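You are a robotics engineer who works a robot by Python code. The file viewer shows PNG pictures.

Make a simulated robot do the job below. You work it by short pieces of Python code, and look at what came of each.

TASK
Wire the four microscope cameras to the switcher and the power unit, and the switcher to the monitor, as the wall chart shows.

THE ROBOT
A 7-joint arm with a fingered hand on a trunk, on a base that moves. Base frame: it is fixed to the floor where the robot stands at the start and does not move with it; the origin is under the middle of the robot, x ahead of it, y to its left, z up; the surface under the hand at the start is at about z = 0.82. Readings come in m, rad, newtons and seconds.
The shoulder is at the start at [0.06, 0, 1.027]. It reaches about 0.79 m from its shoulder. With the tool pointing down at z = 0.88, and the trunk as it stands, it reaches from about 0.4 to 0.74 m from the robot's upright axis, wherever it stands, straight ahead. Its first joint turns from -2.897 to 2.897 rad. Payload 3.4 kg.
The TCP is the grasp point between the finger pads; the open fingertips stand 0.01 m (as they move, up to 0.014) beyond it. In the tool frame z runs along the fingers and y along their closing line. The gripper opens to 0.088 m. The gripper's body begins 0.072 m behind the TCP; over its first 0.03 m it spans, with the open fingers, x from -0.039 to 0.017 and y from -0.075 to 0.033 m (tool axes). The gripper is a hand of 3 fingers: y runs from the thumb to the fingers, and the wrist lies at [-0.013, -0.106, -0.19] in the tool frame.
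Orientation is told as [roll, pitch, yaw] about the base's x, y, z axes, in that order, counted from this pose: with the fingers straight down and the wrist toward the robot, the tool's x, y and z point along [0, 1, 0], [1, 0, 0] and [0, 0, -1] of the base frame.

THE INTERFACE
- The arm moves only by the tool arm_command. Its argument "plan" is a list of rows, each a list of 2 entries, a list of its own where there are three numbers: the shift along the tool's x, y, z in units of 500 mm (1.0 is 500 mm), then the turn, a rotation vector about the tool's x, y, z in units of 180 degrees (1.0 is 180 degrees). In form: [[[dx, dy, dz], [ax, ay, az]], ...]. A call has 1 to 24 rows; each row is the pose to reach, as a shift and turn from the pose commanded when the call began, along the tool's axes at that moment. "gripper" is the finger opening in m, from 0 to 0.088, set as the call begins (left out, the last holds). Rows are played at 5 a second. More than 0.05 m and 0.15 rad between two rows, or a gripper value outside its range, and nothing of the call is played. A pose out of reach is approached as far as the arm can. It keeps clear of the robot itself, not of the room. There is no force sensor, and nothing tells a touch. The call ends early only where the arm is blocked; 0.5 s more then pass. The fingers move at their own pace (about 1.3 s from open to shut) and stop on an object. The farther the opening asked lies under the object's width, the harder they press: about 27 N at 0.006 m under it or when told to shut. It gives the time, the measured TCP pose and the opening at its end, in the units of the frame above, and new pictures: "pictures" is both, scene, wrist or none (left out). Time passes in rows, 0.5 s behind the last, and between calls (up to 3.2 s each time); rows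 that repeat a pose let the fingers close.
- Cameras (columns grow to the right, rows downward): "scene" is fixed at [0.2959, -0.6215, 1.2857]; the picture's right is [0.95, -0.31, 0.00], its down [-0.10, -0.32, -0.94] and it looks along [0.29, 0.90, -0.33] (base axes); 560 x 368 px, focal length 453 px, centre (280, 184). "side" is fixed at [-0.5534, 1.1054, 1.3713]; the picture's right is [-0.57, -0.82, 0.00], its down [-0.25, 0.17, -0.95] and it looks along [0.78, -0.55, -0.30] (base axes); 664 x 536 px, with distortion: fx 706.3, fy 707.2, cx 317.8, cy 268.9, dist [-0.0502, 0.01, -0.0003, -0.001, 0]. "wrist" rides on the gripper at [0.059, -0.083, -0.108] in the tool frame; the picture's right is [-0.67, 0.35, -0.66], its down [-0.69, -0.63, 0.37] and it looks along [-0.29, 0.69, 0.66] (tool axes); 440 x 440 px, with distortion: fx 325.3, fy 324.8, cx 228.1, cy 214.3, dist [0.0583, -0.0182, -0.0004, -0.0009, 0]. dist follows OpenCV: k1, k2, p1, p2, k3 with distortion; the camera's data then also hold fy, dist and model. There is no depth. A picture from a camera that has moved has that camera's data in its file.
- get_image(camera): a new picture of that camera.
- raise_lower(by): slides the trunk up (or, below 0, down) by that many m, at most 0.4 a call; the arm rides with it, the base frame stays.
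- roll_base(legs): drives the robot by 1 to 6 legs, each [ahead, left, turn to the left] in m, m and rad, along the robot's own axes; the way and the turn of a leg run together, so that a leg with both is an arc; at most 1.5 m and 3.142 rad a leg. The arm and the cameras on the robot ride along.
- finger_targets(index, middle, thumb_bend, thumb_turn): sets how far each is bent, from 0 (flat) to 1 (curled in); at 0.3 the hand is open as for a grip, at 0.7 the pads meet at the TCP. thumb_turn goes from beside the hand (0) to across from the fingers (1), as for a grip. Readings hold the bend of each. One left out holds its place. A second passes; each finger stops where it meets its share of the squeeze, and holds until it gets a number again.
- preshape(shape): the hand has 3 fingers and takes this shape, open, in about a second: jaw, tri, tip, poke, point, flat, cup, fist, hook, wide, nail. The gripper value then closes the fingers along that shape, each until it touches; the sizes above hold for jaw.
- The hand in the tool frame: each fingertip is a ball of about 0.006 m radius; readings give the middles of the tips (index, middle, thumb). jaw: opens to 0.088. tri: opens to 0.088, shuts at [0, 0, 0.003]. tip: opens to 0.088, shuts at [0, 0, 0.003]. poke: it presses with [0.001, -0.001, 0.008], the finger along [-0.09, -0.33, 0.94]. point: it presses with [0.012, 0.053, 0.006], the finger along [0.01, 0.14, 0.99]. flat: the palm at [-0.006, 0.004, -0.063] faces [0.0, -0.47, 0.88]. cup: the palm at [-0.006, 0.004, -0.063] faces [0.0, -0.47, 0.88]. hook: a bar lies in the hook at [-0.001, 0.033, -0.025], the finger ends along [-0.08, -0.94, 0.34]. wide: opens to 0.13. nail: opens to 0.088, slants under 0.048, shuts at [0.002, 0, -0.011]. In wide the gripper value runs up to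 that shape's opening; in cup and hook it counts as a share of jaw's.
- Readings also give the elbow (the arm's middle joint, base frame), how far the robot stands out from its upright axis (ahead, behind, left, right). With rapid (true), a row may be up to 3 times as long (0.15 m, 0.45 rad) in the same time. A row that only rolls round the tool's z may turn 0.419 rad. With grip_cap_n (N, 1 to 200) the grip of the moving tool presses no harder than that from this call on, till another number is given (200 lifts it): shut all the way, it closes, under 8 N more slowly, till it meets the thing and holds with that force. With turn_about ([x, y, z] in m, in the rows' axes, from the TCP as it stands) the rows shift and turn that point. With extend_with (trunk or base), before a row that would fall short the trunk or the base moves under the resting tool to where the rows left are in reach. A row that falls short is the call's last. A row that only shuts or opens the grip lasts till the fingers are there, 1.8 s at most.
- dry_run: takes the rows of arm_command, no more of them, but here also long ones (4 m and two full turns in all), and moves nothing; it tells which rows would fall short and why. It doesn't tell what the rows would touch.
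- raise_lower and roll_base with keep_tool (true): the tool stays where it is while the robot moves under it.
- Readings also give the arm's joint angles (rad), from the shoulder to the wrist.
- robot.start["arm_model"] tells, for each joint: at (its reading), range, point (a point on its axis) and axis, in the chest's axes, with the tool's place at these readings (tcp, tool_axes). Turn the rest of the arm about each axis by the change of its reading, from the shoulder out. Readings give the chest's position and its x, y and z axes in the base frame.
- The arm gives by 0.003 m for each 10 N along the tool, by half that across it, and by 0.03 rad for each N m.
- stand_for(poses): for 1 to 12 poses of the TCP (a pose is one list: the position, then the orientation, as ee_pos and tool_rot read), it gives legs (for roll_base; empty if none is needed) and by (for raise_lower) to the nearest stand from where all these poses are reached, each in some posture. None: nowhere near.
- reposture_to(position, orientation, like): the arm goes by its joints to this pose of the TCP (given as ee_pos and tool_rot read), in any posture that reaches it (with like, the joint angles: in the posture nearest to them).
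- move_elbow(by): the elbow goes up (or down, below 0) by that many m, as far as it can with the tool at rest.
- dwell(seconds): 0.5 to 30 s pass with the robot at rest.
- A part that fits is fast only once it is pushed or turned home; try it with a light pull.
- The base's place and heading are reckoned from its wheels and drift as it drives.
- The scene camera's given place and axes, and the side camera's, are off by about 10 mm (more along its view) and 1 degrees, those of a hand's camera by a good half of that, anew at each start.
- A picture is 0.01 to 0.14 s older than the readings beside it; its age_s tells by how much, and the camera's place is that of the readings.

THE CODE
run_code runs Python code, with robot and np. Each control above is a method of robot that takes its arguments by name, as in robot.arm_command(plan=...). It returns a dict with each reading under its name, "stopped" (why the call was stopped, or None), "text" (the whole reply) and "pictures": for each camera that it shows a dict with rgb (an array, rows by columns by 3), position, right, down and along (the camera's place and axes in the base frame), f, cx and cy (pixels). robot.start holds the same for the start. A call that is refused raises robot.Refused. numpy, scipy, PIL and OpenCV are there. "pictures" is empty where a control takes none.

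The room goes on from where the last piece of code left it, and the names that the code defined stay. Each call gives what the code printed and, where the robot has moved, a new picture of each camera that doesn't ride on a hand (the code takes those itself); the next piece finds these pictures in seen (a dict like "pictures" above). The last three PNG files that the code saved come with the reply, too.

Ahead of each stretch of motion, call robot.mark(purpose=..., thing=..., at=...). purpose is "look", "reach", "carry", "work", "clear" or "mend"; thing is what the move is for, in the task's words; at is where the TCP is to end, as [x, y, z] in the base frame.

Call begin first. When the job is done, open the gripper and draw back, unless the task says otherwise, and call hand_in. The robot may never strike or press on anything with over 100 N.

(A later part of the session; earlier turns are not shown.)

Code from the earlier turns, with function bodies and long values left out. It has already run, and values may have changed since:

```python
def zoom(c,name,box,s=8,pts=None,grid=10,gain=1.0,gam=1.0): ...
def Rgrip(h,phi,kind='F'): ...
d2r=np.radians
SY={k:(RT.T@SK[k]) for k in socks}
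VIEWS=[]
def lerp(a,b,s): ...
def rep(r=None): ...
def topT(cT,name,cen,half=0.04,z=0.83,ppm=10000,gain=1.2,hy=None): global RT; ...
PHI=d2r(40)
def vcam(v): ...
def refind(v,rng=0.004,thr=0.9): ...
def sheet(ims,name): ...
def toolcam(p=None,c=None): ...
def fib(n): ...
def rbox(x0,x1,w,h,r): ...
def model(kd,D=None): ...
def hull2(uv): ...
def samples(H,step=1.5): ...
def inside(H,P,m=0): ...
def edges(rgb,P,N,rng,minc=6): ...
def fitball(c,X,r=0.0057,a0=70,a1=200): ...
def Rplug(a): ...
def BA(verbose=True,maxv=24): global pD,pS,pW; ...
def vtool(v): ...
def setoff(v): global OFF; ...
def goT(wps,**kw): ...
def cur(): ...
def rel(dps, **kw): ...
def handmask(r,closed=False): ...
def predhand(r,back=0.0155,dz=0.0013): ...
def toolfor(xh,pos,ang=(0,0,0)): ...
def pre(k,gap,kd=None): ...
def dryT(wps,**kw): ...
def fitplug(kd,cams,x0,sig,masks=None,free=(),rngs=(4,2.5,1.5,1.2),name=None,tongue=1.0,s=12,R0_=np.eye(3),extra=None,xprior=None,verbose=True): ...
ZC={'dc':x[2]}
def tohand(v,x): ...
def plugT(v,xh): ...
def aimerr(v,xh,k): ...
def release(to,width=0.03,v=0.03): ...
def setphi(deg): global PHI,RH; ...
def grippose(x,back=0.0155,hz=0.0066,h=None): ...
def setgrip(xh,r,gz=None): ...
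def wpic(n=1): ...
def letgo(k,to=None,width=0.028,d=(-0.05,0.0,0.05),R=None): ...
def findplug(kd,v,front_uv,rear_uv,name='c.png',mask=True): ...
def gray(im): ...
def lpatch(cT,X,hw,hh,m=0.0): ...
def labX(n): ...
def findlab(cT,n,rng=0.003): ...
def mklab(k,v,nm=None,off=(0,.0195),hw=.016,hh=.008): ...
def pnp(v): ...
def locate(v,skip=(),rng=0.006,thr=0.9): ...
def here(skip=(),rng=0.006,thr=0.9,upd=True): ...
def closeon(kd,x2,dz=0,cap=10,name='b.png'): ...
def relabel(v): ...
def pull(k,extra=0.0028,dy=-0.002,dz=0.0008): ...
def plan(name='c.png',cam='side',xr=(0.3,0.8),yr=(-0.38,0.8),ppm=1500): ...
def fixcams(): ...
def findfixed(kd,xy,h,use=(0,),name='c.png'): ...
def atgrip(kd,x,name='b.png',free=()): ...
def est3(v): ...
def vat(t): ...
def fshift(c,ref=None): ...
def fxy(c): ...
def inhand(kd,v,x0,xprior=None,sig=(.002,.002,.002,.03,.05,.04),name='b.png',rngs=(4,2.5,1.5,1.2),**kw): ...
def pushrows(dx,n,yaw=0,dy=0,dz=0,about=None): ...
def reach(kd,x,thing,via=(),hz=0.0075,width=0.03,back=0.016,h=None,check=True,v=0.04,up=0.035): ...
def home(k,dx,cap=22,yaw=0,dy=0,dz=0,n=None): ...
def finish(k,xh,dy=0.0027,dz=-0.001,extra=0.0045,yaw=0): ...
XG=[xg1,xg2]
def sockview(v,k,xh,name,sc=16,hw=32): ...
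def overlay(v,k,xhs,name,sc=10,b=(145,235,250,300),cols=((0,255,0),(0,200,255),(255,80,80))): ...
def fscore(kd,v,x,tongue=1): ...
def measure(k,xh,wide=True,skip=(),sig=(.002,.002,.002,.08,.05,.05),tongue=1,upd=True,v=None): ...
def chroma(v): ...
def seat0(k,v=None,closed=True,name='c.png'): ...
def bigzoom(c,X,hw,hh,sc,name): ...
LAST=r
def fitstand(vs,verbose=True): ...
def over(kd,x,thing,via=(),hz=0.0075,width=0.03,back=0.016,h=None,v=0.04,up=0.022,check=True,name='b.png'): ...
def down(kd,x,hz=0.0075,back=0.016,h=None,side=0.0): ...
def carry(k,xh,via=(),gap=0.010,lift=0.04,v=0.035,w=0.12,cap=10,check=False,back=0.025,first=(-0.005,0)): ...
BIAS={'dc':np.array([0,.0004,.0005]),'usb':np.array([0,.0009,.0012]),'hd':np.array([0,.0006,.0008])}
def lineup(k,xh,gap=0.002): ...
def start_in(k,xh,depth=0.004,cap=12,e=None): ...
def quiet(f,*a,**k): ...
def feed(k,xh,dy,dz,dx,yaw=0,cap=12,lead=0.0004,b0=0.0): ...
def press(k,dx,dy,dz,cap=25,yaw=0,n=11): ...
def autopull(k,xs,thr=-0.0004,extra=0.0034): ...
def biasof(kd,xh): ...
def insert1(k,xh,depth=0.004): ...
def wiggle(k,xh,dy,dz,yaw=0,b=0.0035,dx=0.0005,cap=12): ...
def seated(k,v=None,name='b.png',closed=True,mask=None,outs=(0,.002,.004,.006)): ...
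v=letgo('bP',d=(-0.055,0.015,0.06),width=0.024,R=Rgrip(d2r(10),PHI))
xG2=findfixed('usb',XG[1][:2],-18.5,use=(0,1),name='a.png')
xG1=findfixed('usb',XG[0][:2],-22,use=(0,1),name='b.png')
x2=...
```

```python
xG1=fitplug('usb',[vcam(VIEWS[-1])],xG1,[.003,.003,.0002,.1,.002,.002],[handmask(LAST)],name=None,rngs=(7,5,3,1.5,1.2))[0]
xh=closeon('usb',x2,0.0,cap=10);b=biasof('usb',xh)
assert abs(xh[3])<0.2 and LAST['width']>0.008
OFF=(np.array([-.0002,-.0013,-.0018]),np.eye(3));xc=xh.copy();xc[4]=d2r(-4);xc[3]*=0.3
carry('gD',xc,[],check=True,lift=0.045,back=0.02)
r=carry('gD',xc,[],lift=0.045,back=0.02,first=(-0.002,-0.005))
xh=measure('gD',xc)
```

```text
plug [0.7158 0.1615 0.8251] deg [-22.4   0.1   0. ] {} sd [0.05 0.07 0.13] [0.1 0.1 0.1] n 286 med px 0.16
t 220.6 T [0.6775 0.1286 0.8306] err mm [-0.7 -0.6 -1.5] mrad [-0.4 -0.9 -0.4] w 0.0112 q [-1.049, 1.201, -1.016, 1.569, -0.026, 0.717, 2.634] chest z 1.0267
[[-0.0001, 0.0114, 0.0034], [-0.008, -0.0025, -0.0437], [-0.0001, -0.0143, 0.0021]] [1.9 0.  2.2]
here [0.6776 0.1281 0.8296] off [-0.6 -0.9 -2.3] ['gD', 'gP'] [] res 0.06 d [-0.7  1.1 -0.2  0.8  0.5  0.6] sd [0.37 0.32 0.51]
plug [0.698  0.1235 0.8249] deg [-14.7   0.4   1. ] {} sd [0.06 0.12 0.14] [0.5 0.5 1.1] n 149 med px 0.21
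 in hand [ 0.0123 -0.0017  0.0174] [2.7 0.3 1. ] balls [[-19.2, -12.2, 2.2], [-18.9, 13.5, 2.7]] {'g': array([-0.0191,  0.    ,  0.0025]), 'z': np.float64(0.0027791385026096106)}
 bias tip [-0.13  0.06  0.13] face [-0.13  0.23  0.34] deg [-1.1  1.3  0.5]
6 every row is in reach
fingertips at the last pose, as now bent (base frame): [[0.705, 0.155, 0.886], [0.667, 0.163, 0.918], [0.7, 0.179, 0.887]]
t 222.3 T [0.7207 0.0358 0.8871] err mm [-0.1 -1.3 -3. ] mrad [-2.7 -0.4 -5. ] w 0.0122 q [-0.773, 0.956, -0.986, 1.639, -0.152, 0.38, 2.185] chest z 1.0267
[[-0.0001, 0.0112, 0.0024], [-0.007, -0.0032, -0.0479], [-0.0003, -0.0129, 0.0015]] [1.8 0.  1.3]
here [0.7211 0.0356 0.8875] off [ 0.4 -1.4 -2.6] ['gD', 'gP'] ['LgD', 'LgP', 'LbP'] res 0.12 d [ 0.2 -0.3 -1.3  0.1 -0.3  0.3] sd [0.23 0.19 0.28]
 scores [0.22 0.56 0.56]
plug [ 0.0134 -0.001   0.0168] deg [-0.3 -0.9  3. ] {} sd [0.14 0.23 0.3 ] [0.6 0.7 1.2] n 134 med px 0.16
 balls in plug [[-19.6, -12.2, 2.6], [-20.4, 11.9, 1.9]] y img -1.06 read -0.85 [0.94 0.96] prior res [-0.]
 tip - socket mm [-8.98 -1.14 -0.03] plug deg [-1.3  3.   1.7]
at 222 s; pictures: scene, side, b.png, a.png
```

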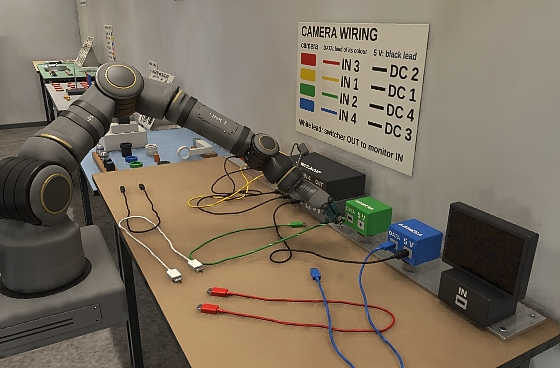

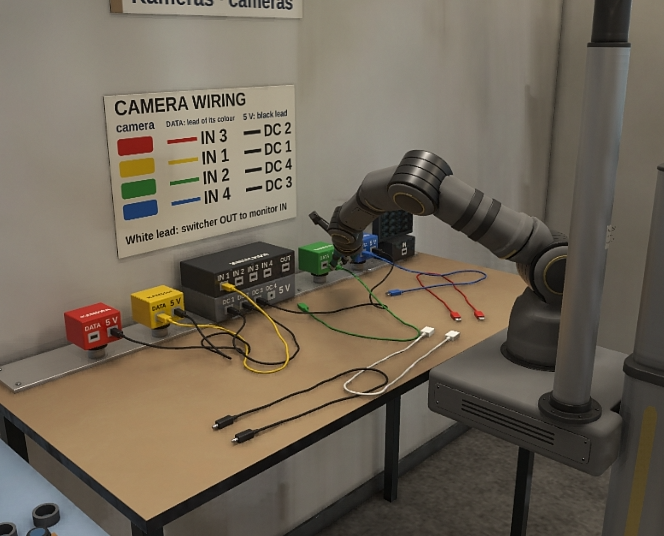

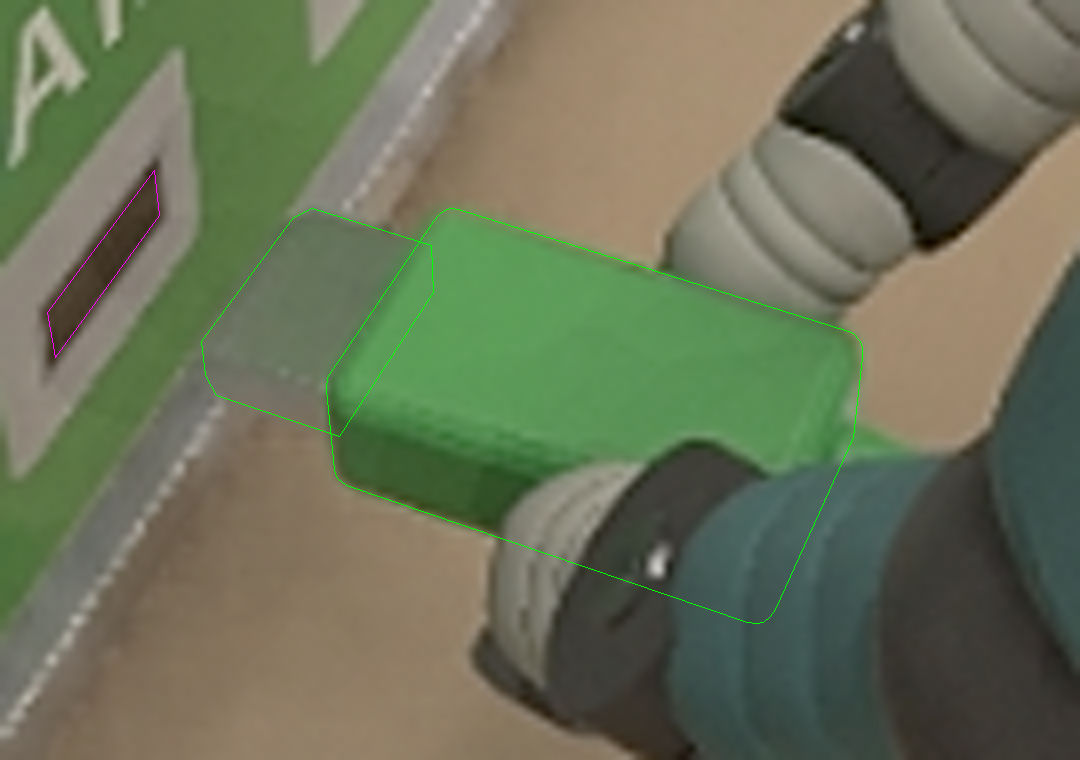

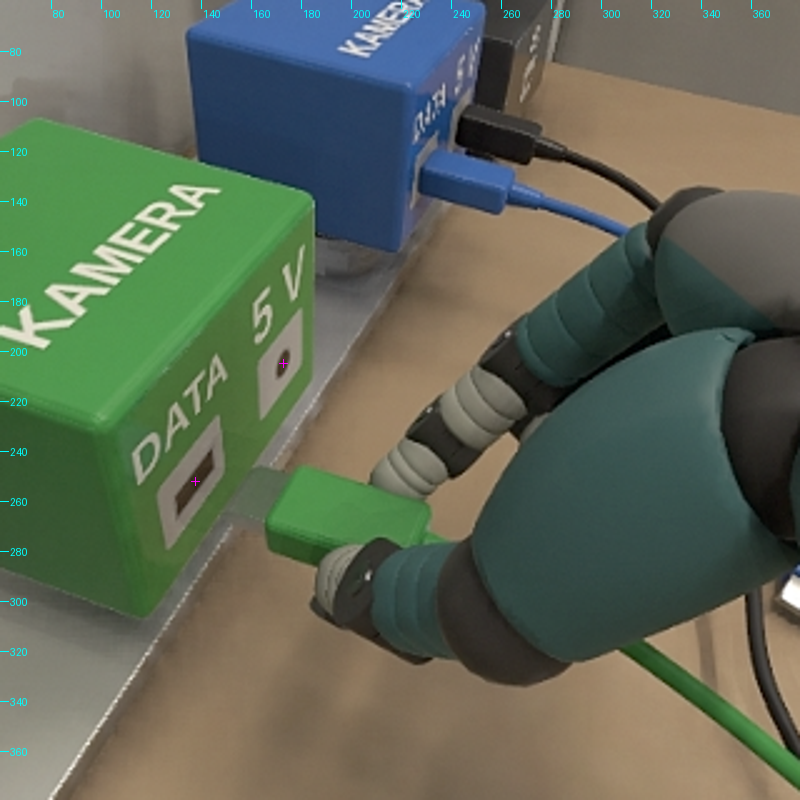

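```python
BIAS['usb']=np.array([0,0,0.0002]);xh=insert1('gD',xh);sockview(VIEWS[-1],'gD',None,'c.png',sc=14)
```

```text
t 223.2 T [0.7272 0.037  0.8886] err mm [-0.3 -0.7 -0.2] mrad [-0.4  4.4  0.3] w 0.0123 q [-0.803, 1.005, -1.025, 1.655, -0.152, 0.311, 2.229] chest z 1.0267
[[-0.0001, 0.0112, 0.0024], [-0.007, -0.0032, -0.0479], [-0.0003, -0.0129, 0.0015]]
here [0.7273 0.0362 0.8871] off [-0.1 -1.5 -1.7] ['gP'] ['LgD', 'LgP', 'LbP'] res 0.13 d [ 0.4  1.2 -1.1  0.8  0.4 -0.3] sd [0.26 0.2  0.36]
 scores [0.71 0.7  0.7 ]
plug [ 0.0136 -0.0012  0.0165] deg [ 0.4 -1.4  3. ] {} sd [0.08 0.16 0.22] [0.4 0.5 0.9] n 145 med px 0.14
 balls in plug [[-19.6, -12.1, 2.4], [-20.2, 12.0, 1.7]] y img -0.96 read -0.85 [0.96 0.97] prior res [-0.02]
 tip - socket mm [-2.59  0.38  1.34] plug deg [ 0.9 -0.2  0.3]
 tip - socket mm [-2.59  0.38  1.34] plug deg [ 0.9 -0.2  0.3]
 tip - socket mm [-2.55  0.07  0.97] plug deg [0.2 0.2 0.3]
t 224.5 T [0.7335 0.0364 0.8856] err mm [-0.6 -1.4 -2.1] mrad [-0.4  3.4 -1.7] w 0.0122 q [-0.782, 1.021, -1.014, 1.621, -0.147, 0.323, 2.225] chest z 1.0267
[[-0.0006, 0.0095, 0.0024], [-0.0075, -0.0016, -0.0493], [-0.0003, -0.0129, 0.0015]]
here [0.7328 0.0354 0.8854] off [-0.1 -1.5 -1.7] ['gP'] ['LgD', 'LgP'] res 0.08 d [ 1.3  0.9 -0.1  0.3 -0.8 -0.2] sd [0.24 0.24 0.42]
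 scores [0.77 0.7  0.69]
plug [ 0.0126 -0.0006  0.0163] deg [-2.8  0.4  4.2] {} sd [0.18 0.25 0.32] [0.7 1.2 1.3] n 92 med px 0.14
 balls in plug [[-18.6, -10.9, 2.1], [-20.1, 11.5, 1.3]] y img -1.11 read -1.70 [0.93 0.98] prior res [0.]
 tip - socket mm [ 1.93 -1.49 -1.07] plug deg [-2.5  1.6  1.4]
 give [-1.1 -0.9 -0.5]
at 225 s; pictures: scene, side, b.png, a.png, c.png
```

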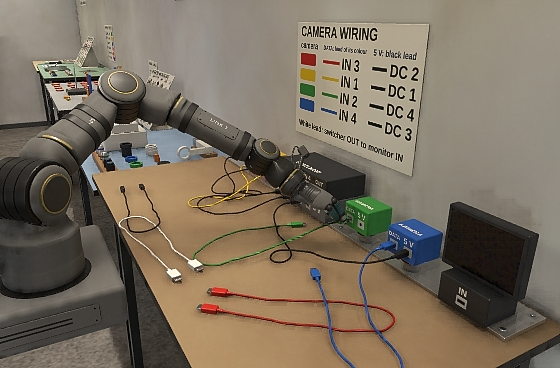

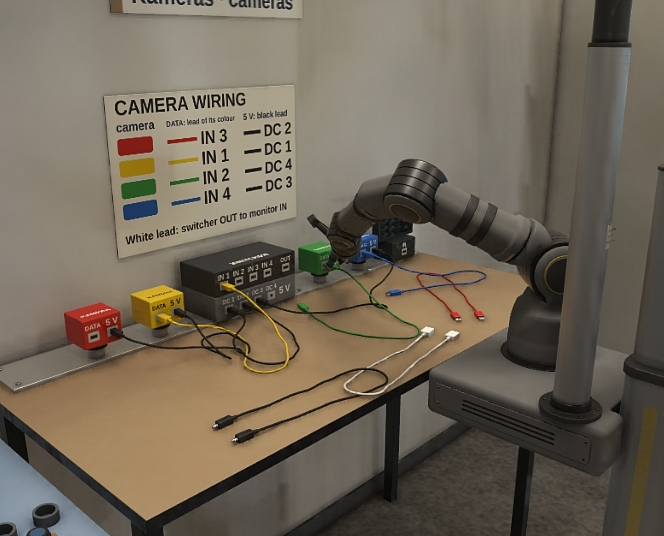

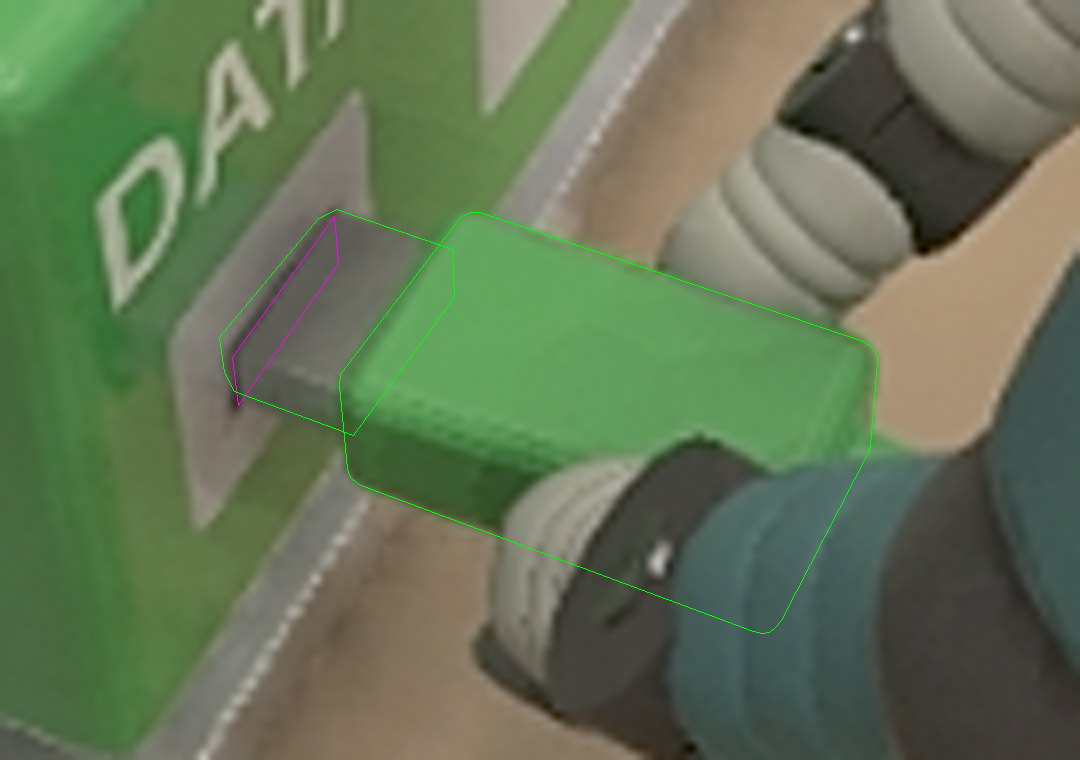

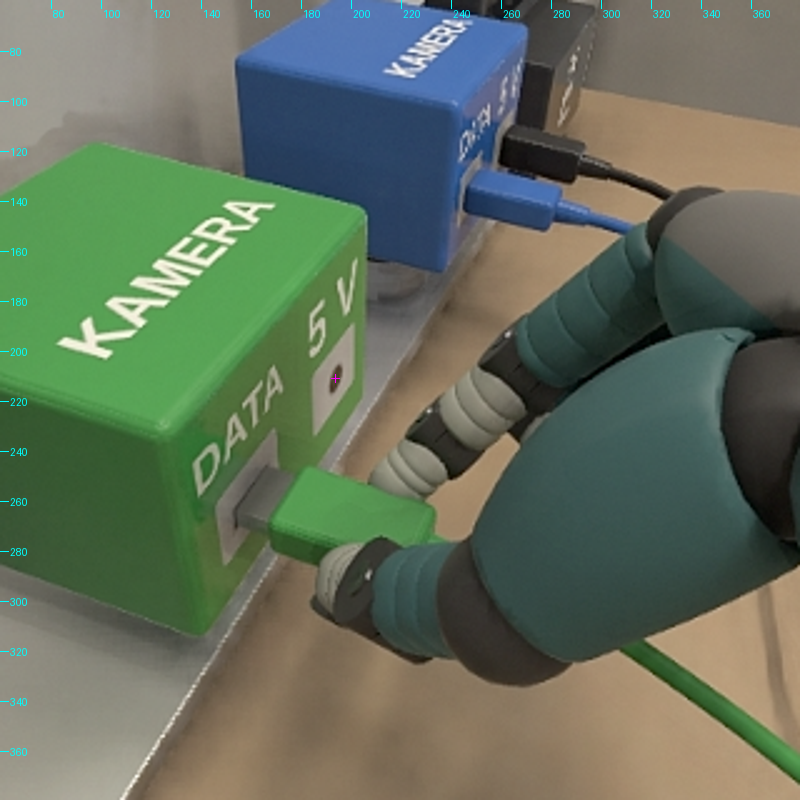

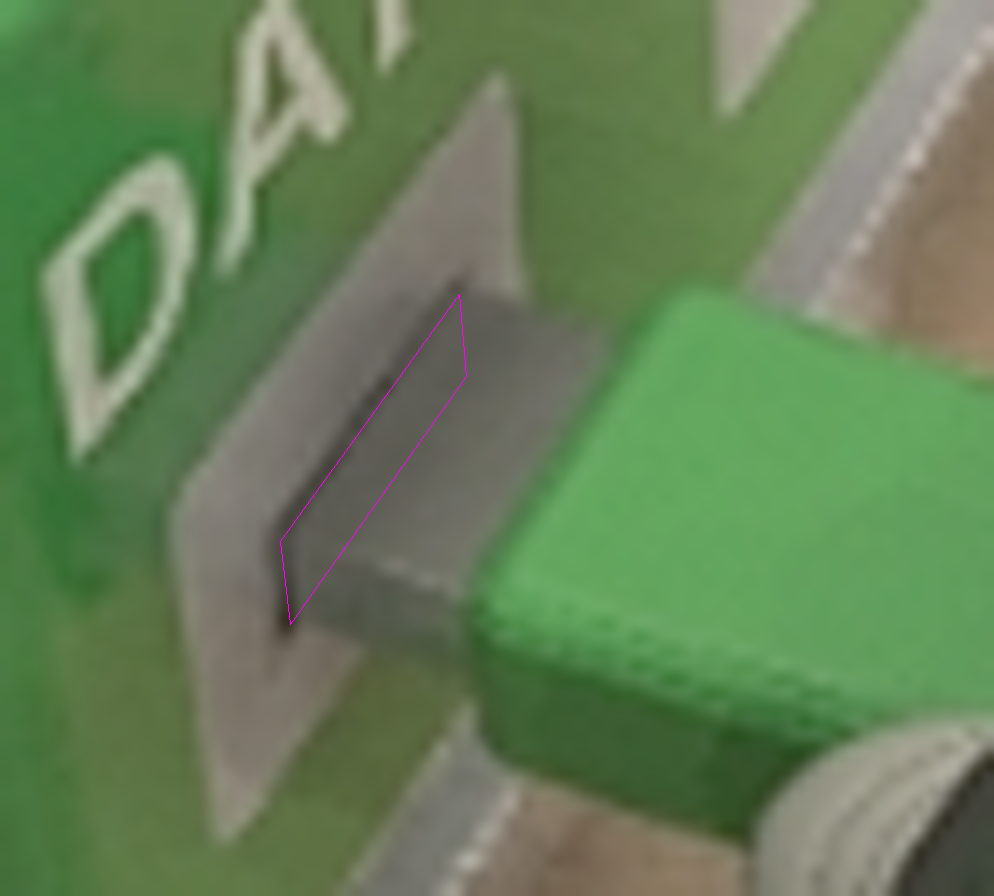

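```python
xs=press('gD',0.0075+0.0055,0.0026,-0.0009);xs=autopull('gD',xs,extra=0.004)
```

```text
t 227.1 T [0.7417 0.038  0.8871] err mm [-5.4 -2.4  0.3] mrad [-0.4  5.4 -8.8] w 0.0088 q [-0.752, 1.038, -0.997, 1.562, -0.138, 0.358, 2.218] chest z 1.0253
[[-0.0006, 0.0095, 0.0024], [-0.0067, -0.0013, -0.05], [-0.0003, -0.0111, 0.0021]]
here [0.7412 0.0367 0.886 ] off [-0.1 -1.5 -1.7] ['gP'] ['LgD', 'LgP'] res 0.15 d [ 0.8  0.7 -0.3  0.  -0.  -0.2] sd [0.22 0.22 0.43]
 tips - socket [[-17.6, -10.0, 2.1], [-17.6, 10.6, 1.5]] give [-5.7 -2.3  0.9]
 seat gD face - panel mm [ 0.11 -0.05 -0.13] deg [ 2.  -1.   0.7] score 0.73
t 228.1 T [0.7389 0.0377 0.8863] err mm [ 1.5 -0.4 -1.2] mrad [0.6 0.4 2.5] w 0.0086 q [-0.771, 1.028, -1.009, 1.599, -0.14, 0.33, 2.22] chest z 1.0251
[[-0.0003, 0.0103, 0.0038], [-0.0067, -0.0013, -0.05], [0.0023, -0.0137, 0.0027]]
here [0.7383 0.0364 0.8853] off [-0.1 -1.5 -1.7] ['gP'] ['LgD', 'LgP'] res 0.11 d [ 1.  -0.3 -0.2 -0.7 -0.4 -0.3] sd [0.23 0.22 0.44]
 seat gD face - panel mm [ 0.14  0.05 -0.23] deg [-0.8 -0.2  3. ] score 0.76
PULLED give [ 1.1 -0.1 -0.5]
at 228 s; pictures: scene, side, a.png, b.png
```

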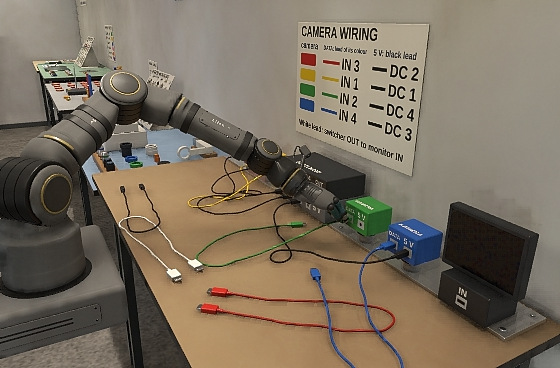

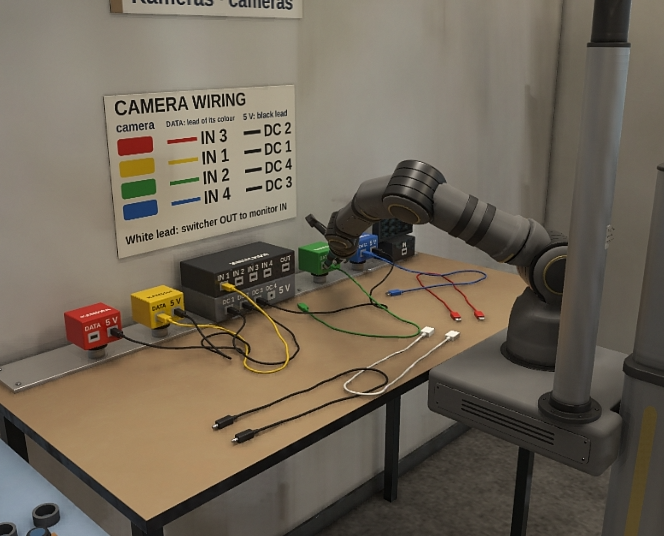

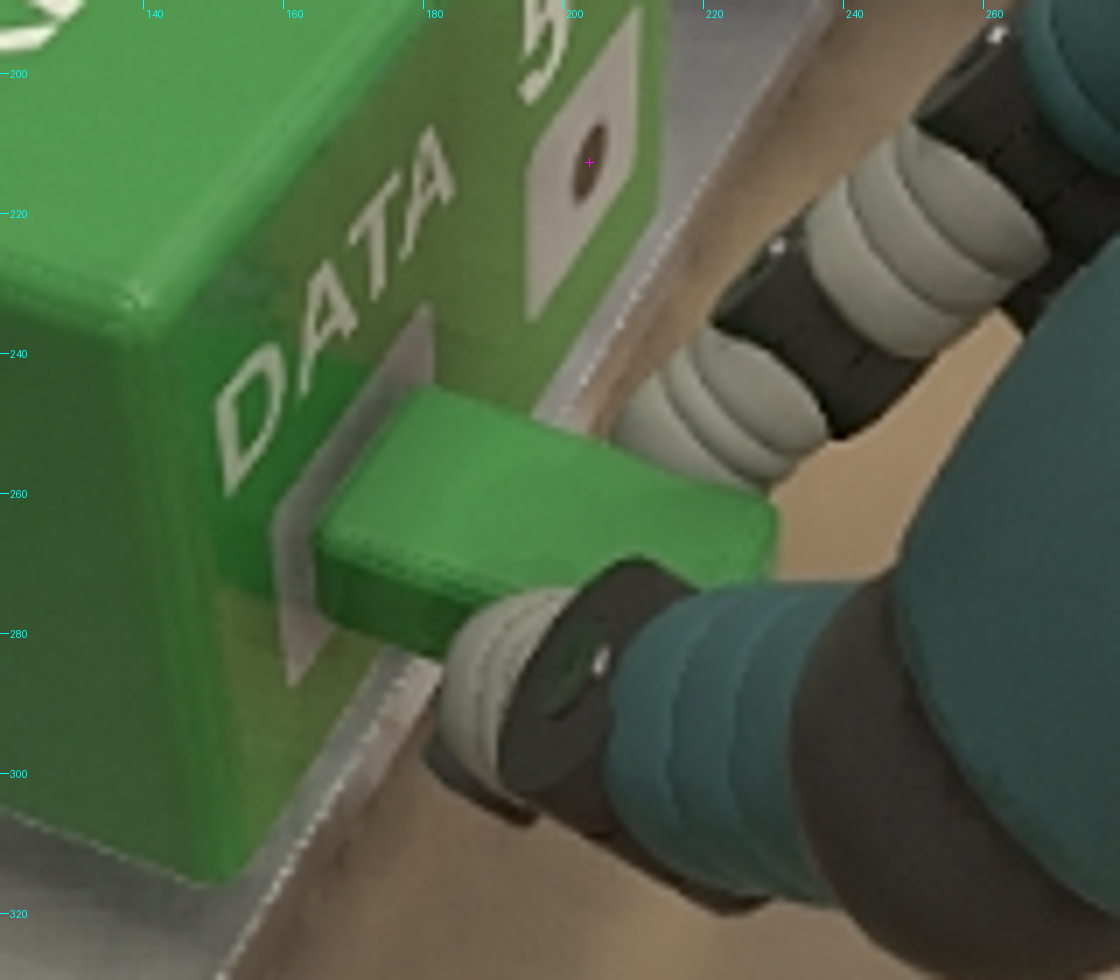

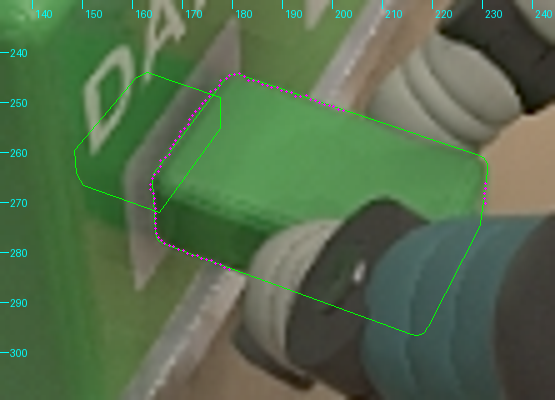

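```python
v=letgo('gD',d=(-0.05,0.045,0.04),width=0.028,R=Rgrip(d2r(-5),PHI))
x=findfixed('usb',xG1[:2],-20,use=(0,1),name='c.png')
```

```text
t 230.7 T [0.6862 0.0835 0.9264] err mm [-1.1  0.5 -1.1] mrad [-0.9  2.6  4.4] w 0.0253 q [-1.058, 0.888, -1.14, 1.787, -0.168, 0.471, 2.339] chest z 1.0269
here [0.6866 0.0818 0.9254] off [-0.8 -1.2 -2.1] ['gP', 'MON'] ['LgD', 'LgP'] res 0.14 d [ 2.  -0.5 -1.8  0.3  0.1  0. ] sd [0.29 0.23 0.42]
 seat gD face - panel mm [ 0.4   0.06 -0.16] deg [ 0.8 -1.4  4.3] score 0.85
plug [0.7157 0.1617 0.8252] deg [-20.2  -0.    0. ] {} sd [0.55 0.8  0.16] [2.9 0.1 0.1] n 67 med px 0.14
at 231 s; pictures: scene, side, a.png, b.png, c.png
```

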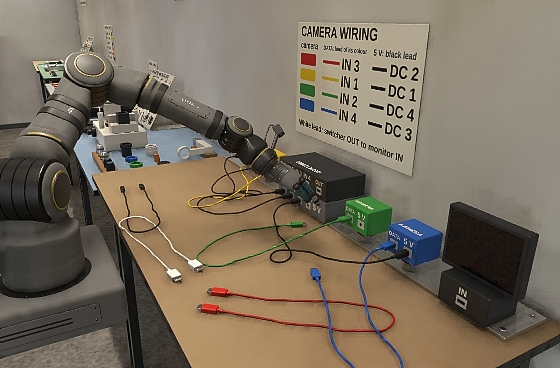

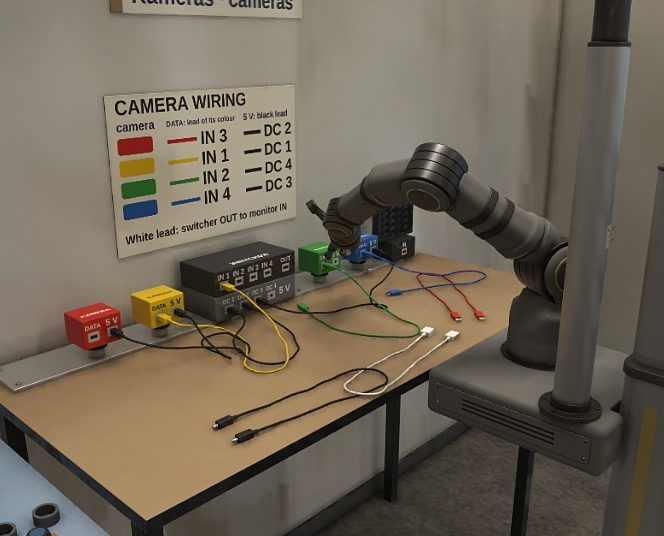

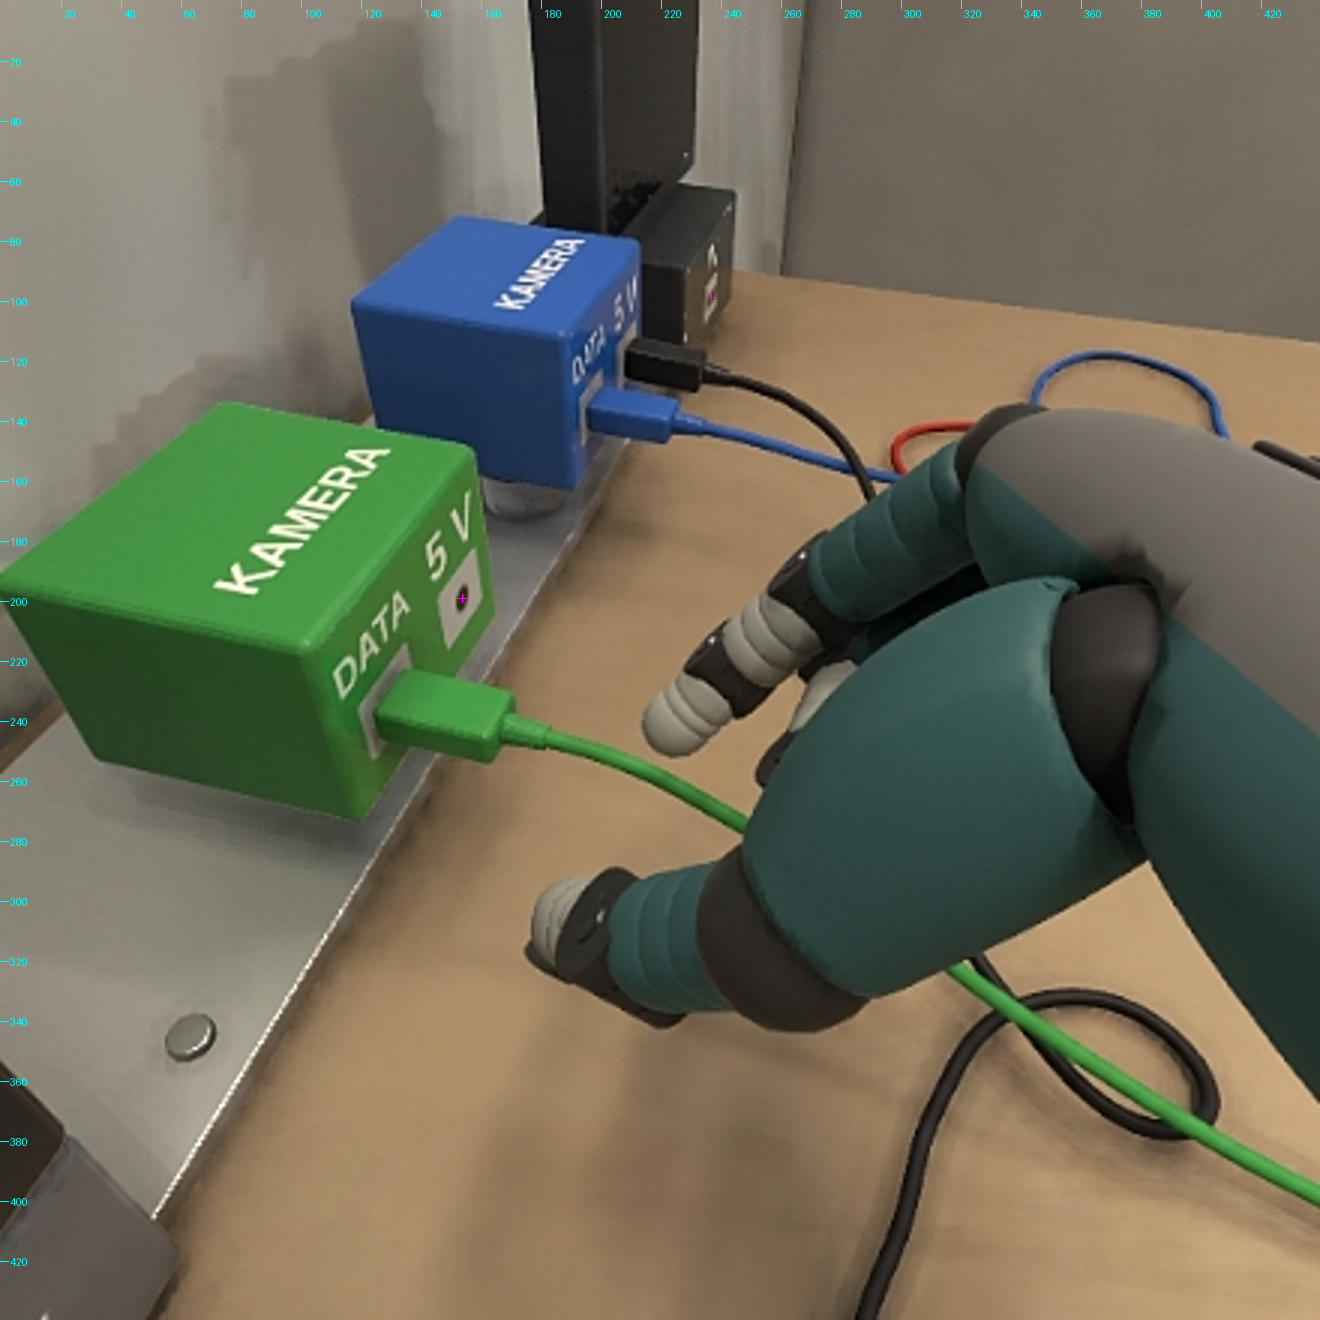

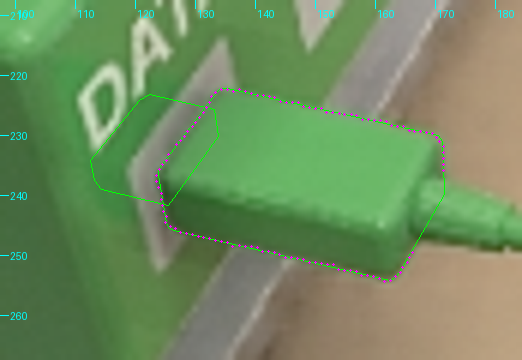

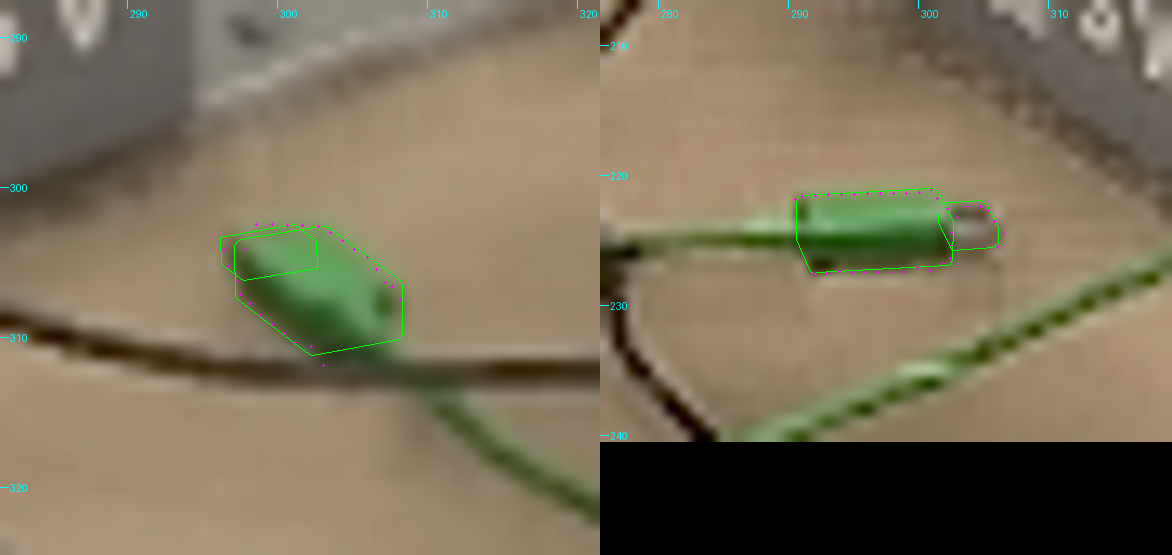

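```python
plan('a.png','side',(0.55,0.78),(0.0,0.32),3500);plan('b.png','scene',(0.55,0.78),(0.0,0.32),3500)
cs=fixcams();zoom(cs[1],'c.png',(250,185,330,275),12,grid=10)
```

```text
at 231 s; pictures: a.png, b.png, c.png
```

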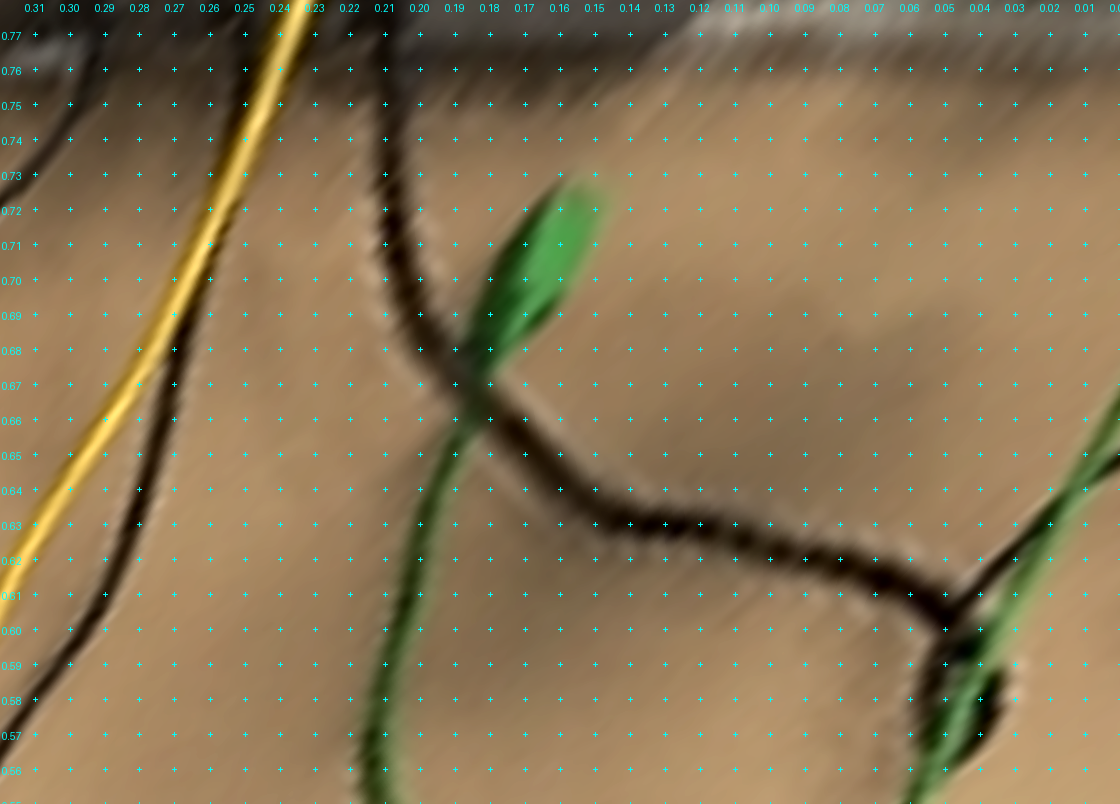

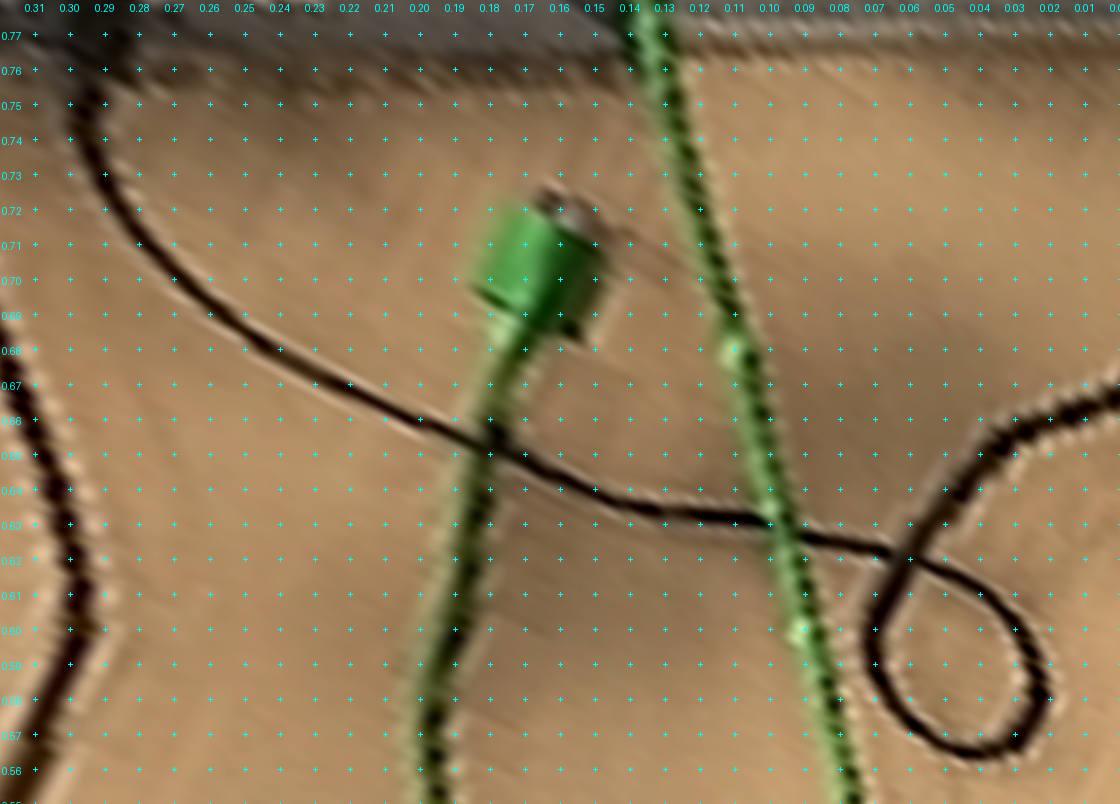

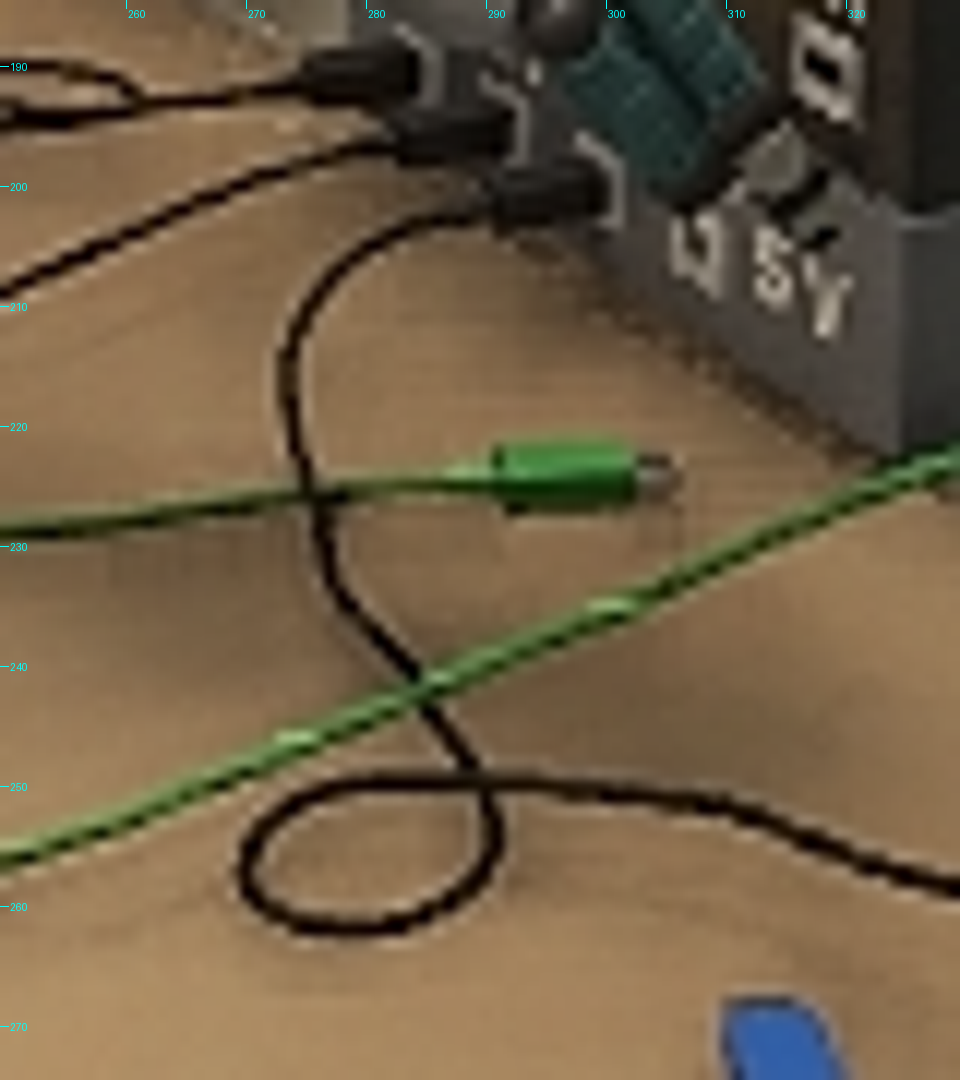

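```python
OFF=(np.array([-.0006,-.001,-.002]),np.eye(3))
x=np.r_[0.7158,0.1615,ZC['usb'],d2r(-21.5),0,0]
x2=reach('usb',x,'green lead, second plug',via=[],width=0.028,hz=0.0072,back=0.017,h=d2r(-19))
zoom(VIEWS[-1]['c'],'a.png',(0,0,440,440),2.5,grid=20)
```

```text
5 every row is in reach
fingertips at the last pose, as now bent (base frame): [[0.655, 0.272, 0.828], [0.625, 0.3, 0.856], [0.661, 0.312, 0.828]]
t 232.2 T [0.6988 0.1688 0.8315] err mm [-0.  -0.5 -0.6] mrad [-0.   0.1  0.8] w 0.0253 q [-1.005, 1.274, -1.0, 1.333, 0.012, 0.901, 2.655] chest z 1.0269
here [0.6976 0.1686 0.8314] off [-1.3 -0.8 -0.6] [] ['L5V'] res 0.06 d [ 1.1  0.9  0.5  0.7 -1.6  0.3] sd [0.33 0.25 0.5 ]
plug [0.7151 0.1613 0.8253] deg [-22.4   0.    0. ] {} sd [0.05 0.15 0.18] [0.2 0.1 0.1] n 187 med px 0.14
balls in plug frame [[-14.6, -19.4, 2.5], [-18.7, 21.7, 3.3]] height [7.1 7.9]
 z by size - rest z, mm 0.08
at 232 s; pictures: scene, side, b.png, a.png
```

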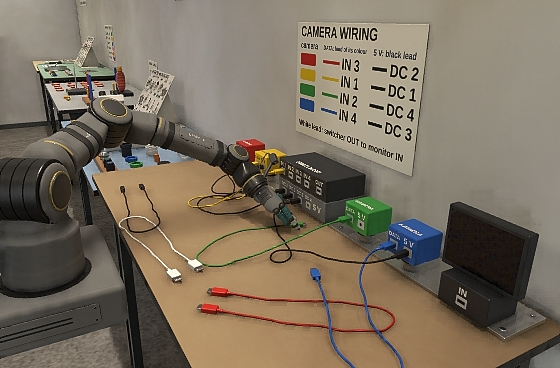

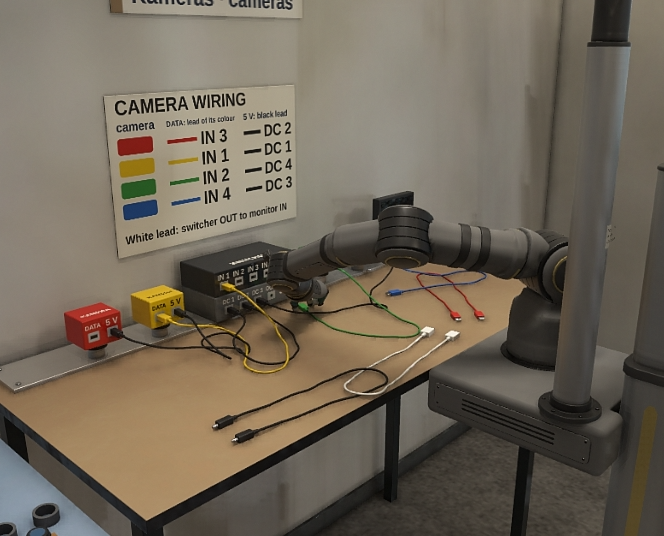

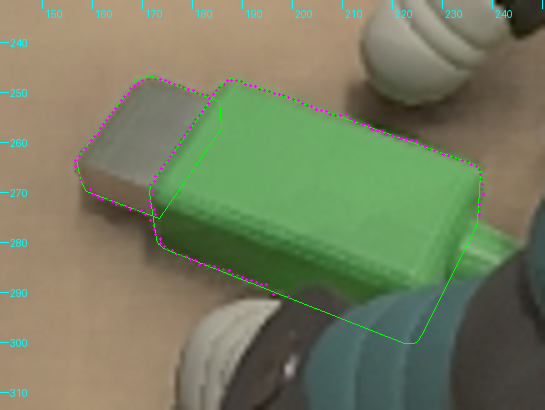

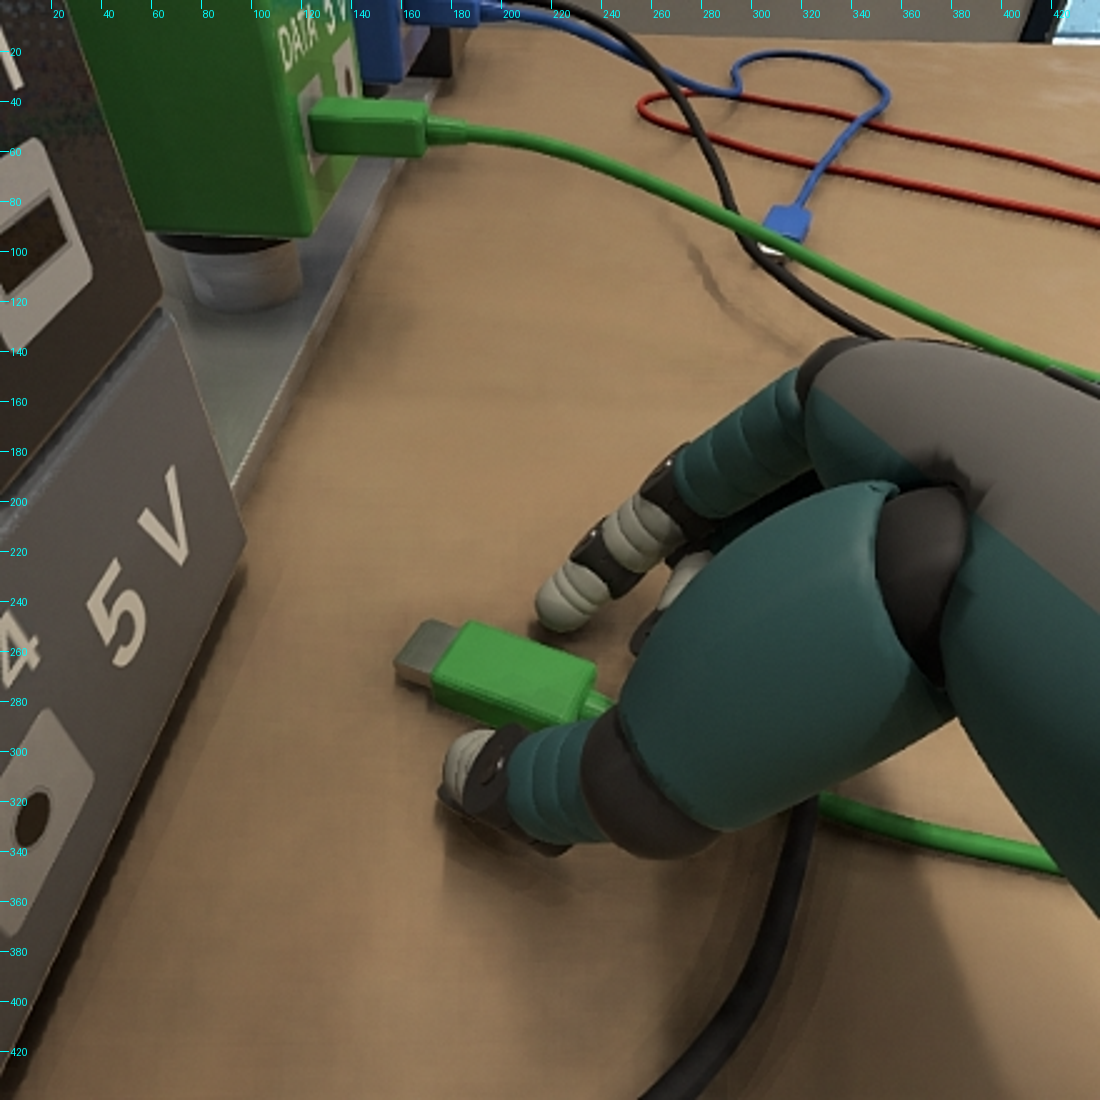

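```python
xh=closeon('usb',x2,-0.0005,cap=12);b=biasof('usb',xh)
assert abs(xh[3])<0.2 and LAST['width']>0.008
OFF=(np.array([-.0002,-.0013,-.0018]),np.eye(3));xc=xh.copy();xc[4]=d2r(-5);xc[3]*=0.3
via=[(np.array([0.70,0.25,0.925]),Rgrip(d2r(-3),PHI+d2r(4)))]
carry('IN2',xc,via,check=True,lift=0.08,back=0.018,first=(0.006,0))
dryT([toolfor(xc,SY['IN2']+[0.007,0.003,0])])
```

```text
t 233.5 T [0.6979 0.1678 0.8302] err mm [-0.9 -1.5 -1.4] mrad [ 1.8 -0.6  2.8] w 0.0088 q [-1.004, 1.276, -0.998, 1.332, 0.012, 0.897, 2.655] chest z 1.0269
[[0.0019, 0.009, 0.0038], [-0.0068, -0.003, -0.044], [0.0005, -0.0138, 0.0034]] [ 3.3  0.  -1.6]
here [0.6986 0.1668 0.8291] off [-1.3 -0.8 -0.6] [] ['L5V'] res 0.04 d [ 0.6 -1.   0.4 -0.9 -0.7 -0.3] sd [0.35 0.22 0.51]
plug [0.7165 0.163  0.8253] deg [-20.7   0.2   0.4] {} sd [0.05 0.12 0.14] [0.4 0.4 1. ] n 147 med px 0.22
 in hand [ 0.0109 -0.0022  0.015 ] [-2.   0.2  0.3] balls [[-13.8, -11.6, 2.3], [-15.9, 11.1, 1.5]] {'g': array([-0.0149,  0.    ,  0.0019]), 'z': np.float64(0.003604724900971603)}
 bias tip [ 0.14 -0.22 -0.33] face [ 0.14 -0.22 -0.31] deg [-0.   0.1 -0. ]
8 every row is in reach
fingertips at the last pose, as now bent (base frame): [[0.661, 0.413, 0.908], [0.624, 0.419, 0.943], [0.657, 0.436, 0.909]]
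6 every row is in reach
fingertips at the last pose, as now bent (base frame): [[0.686, 0.421, 0.908], [0.65, 0.426, 0.943], [0.682, 0.444, 0.909]]
at 234 s; pictures: scene, side, b.png
```

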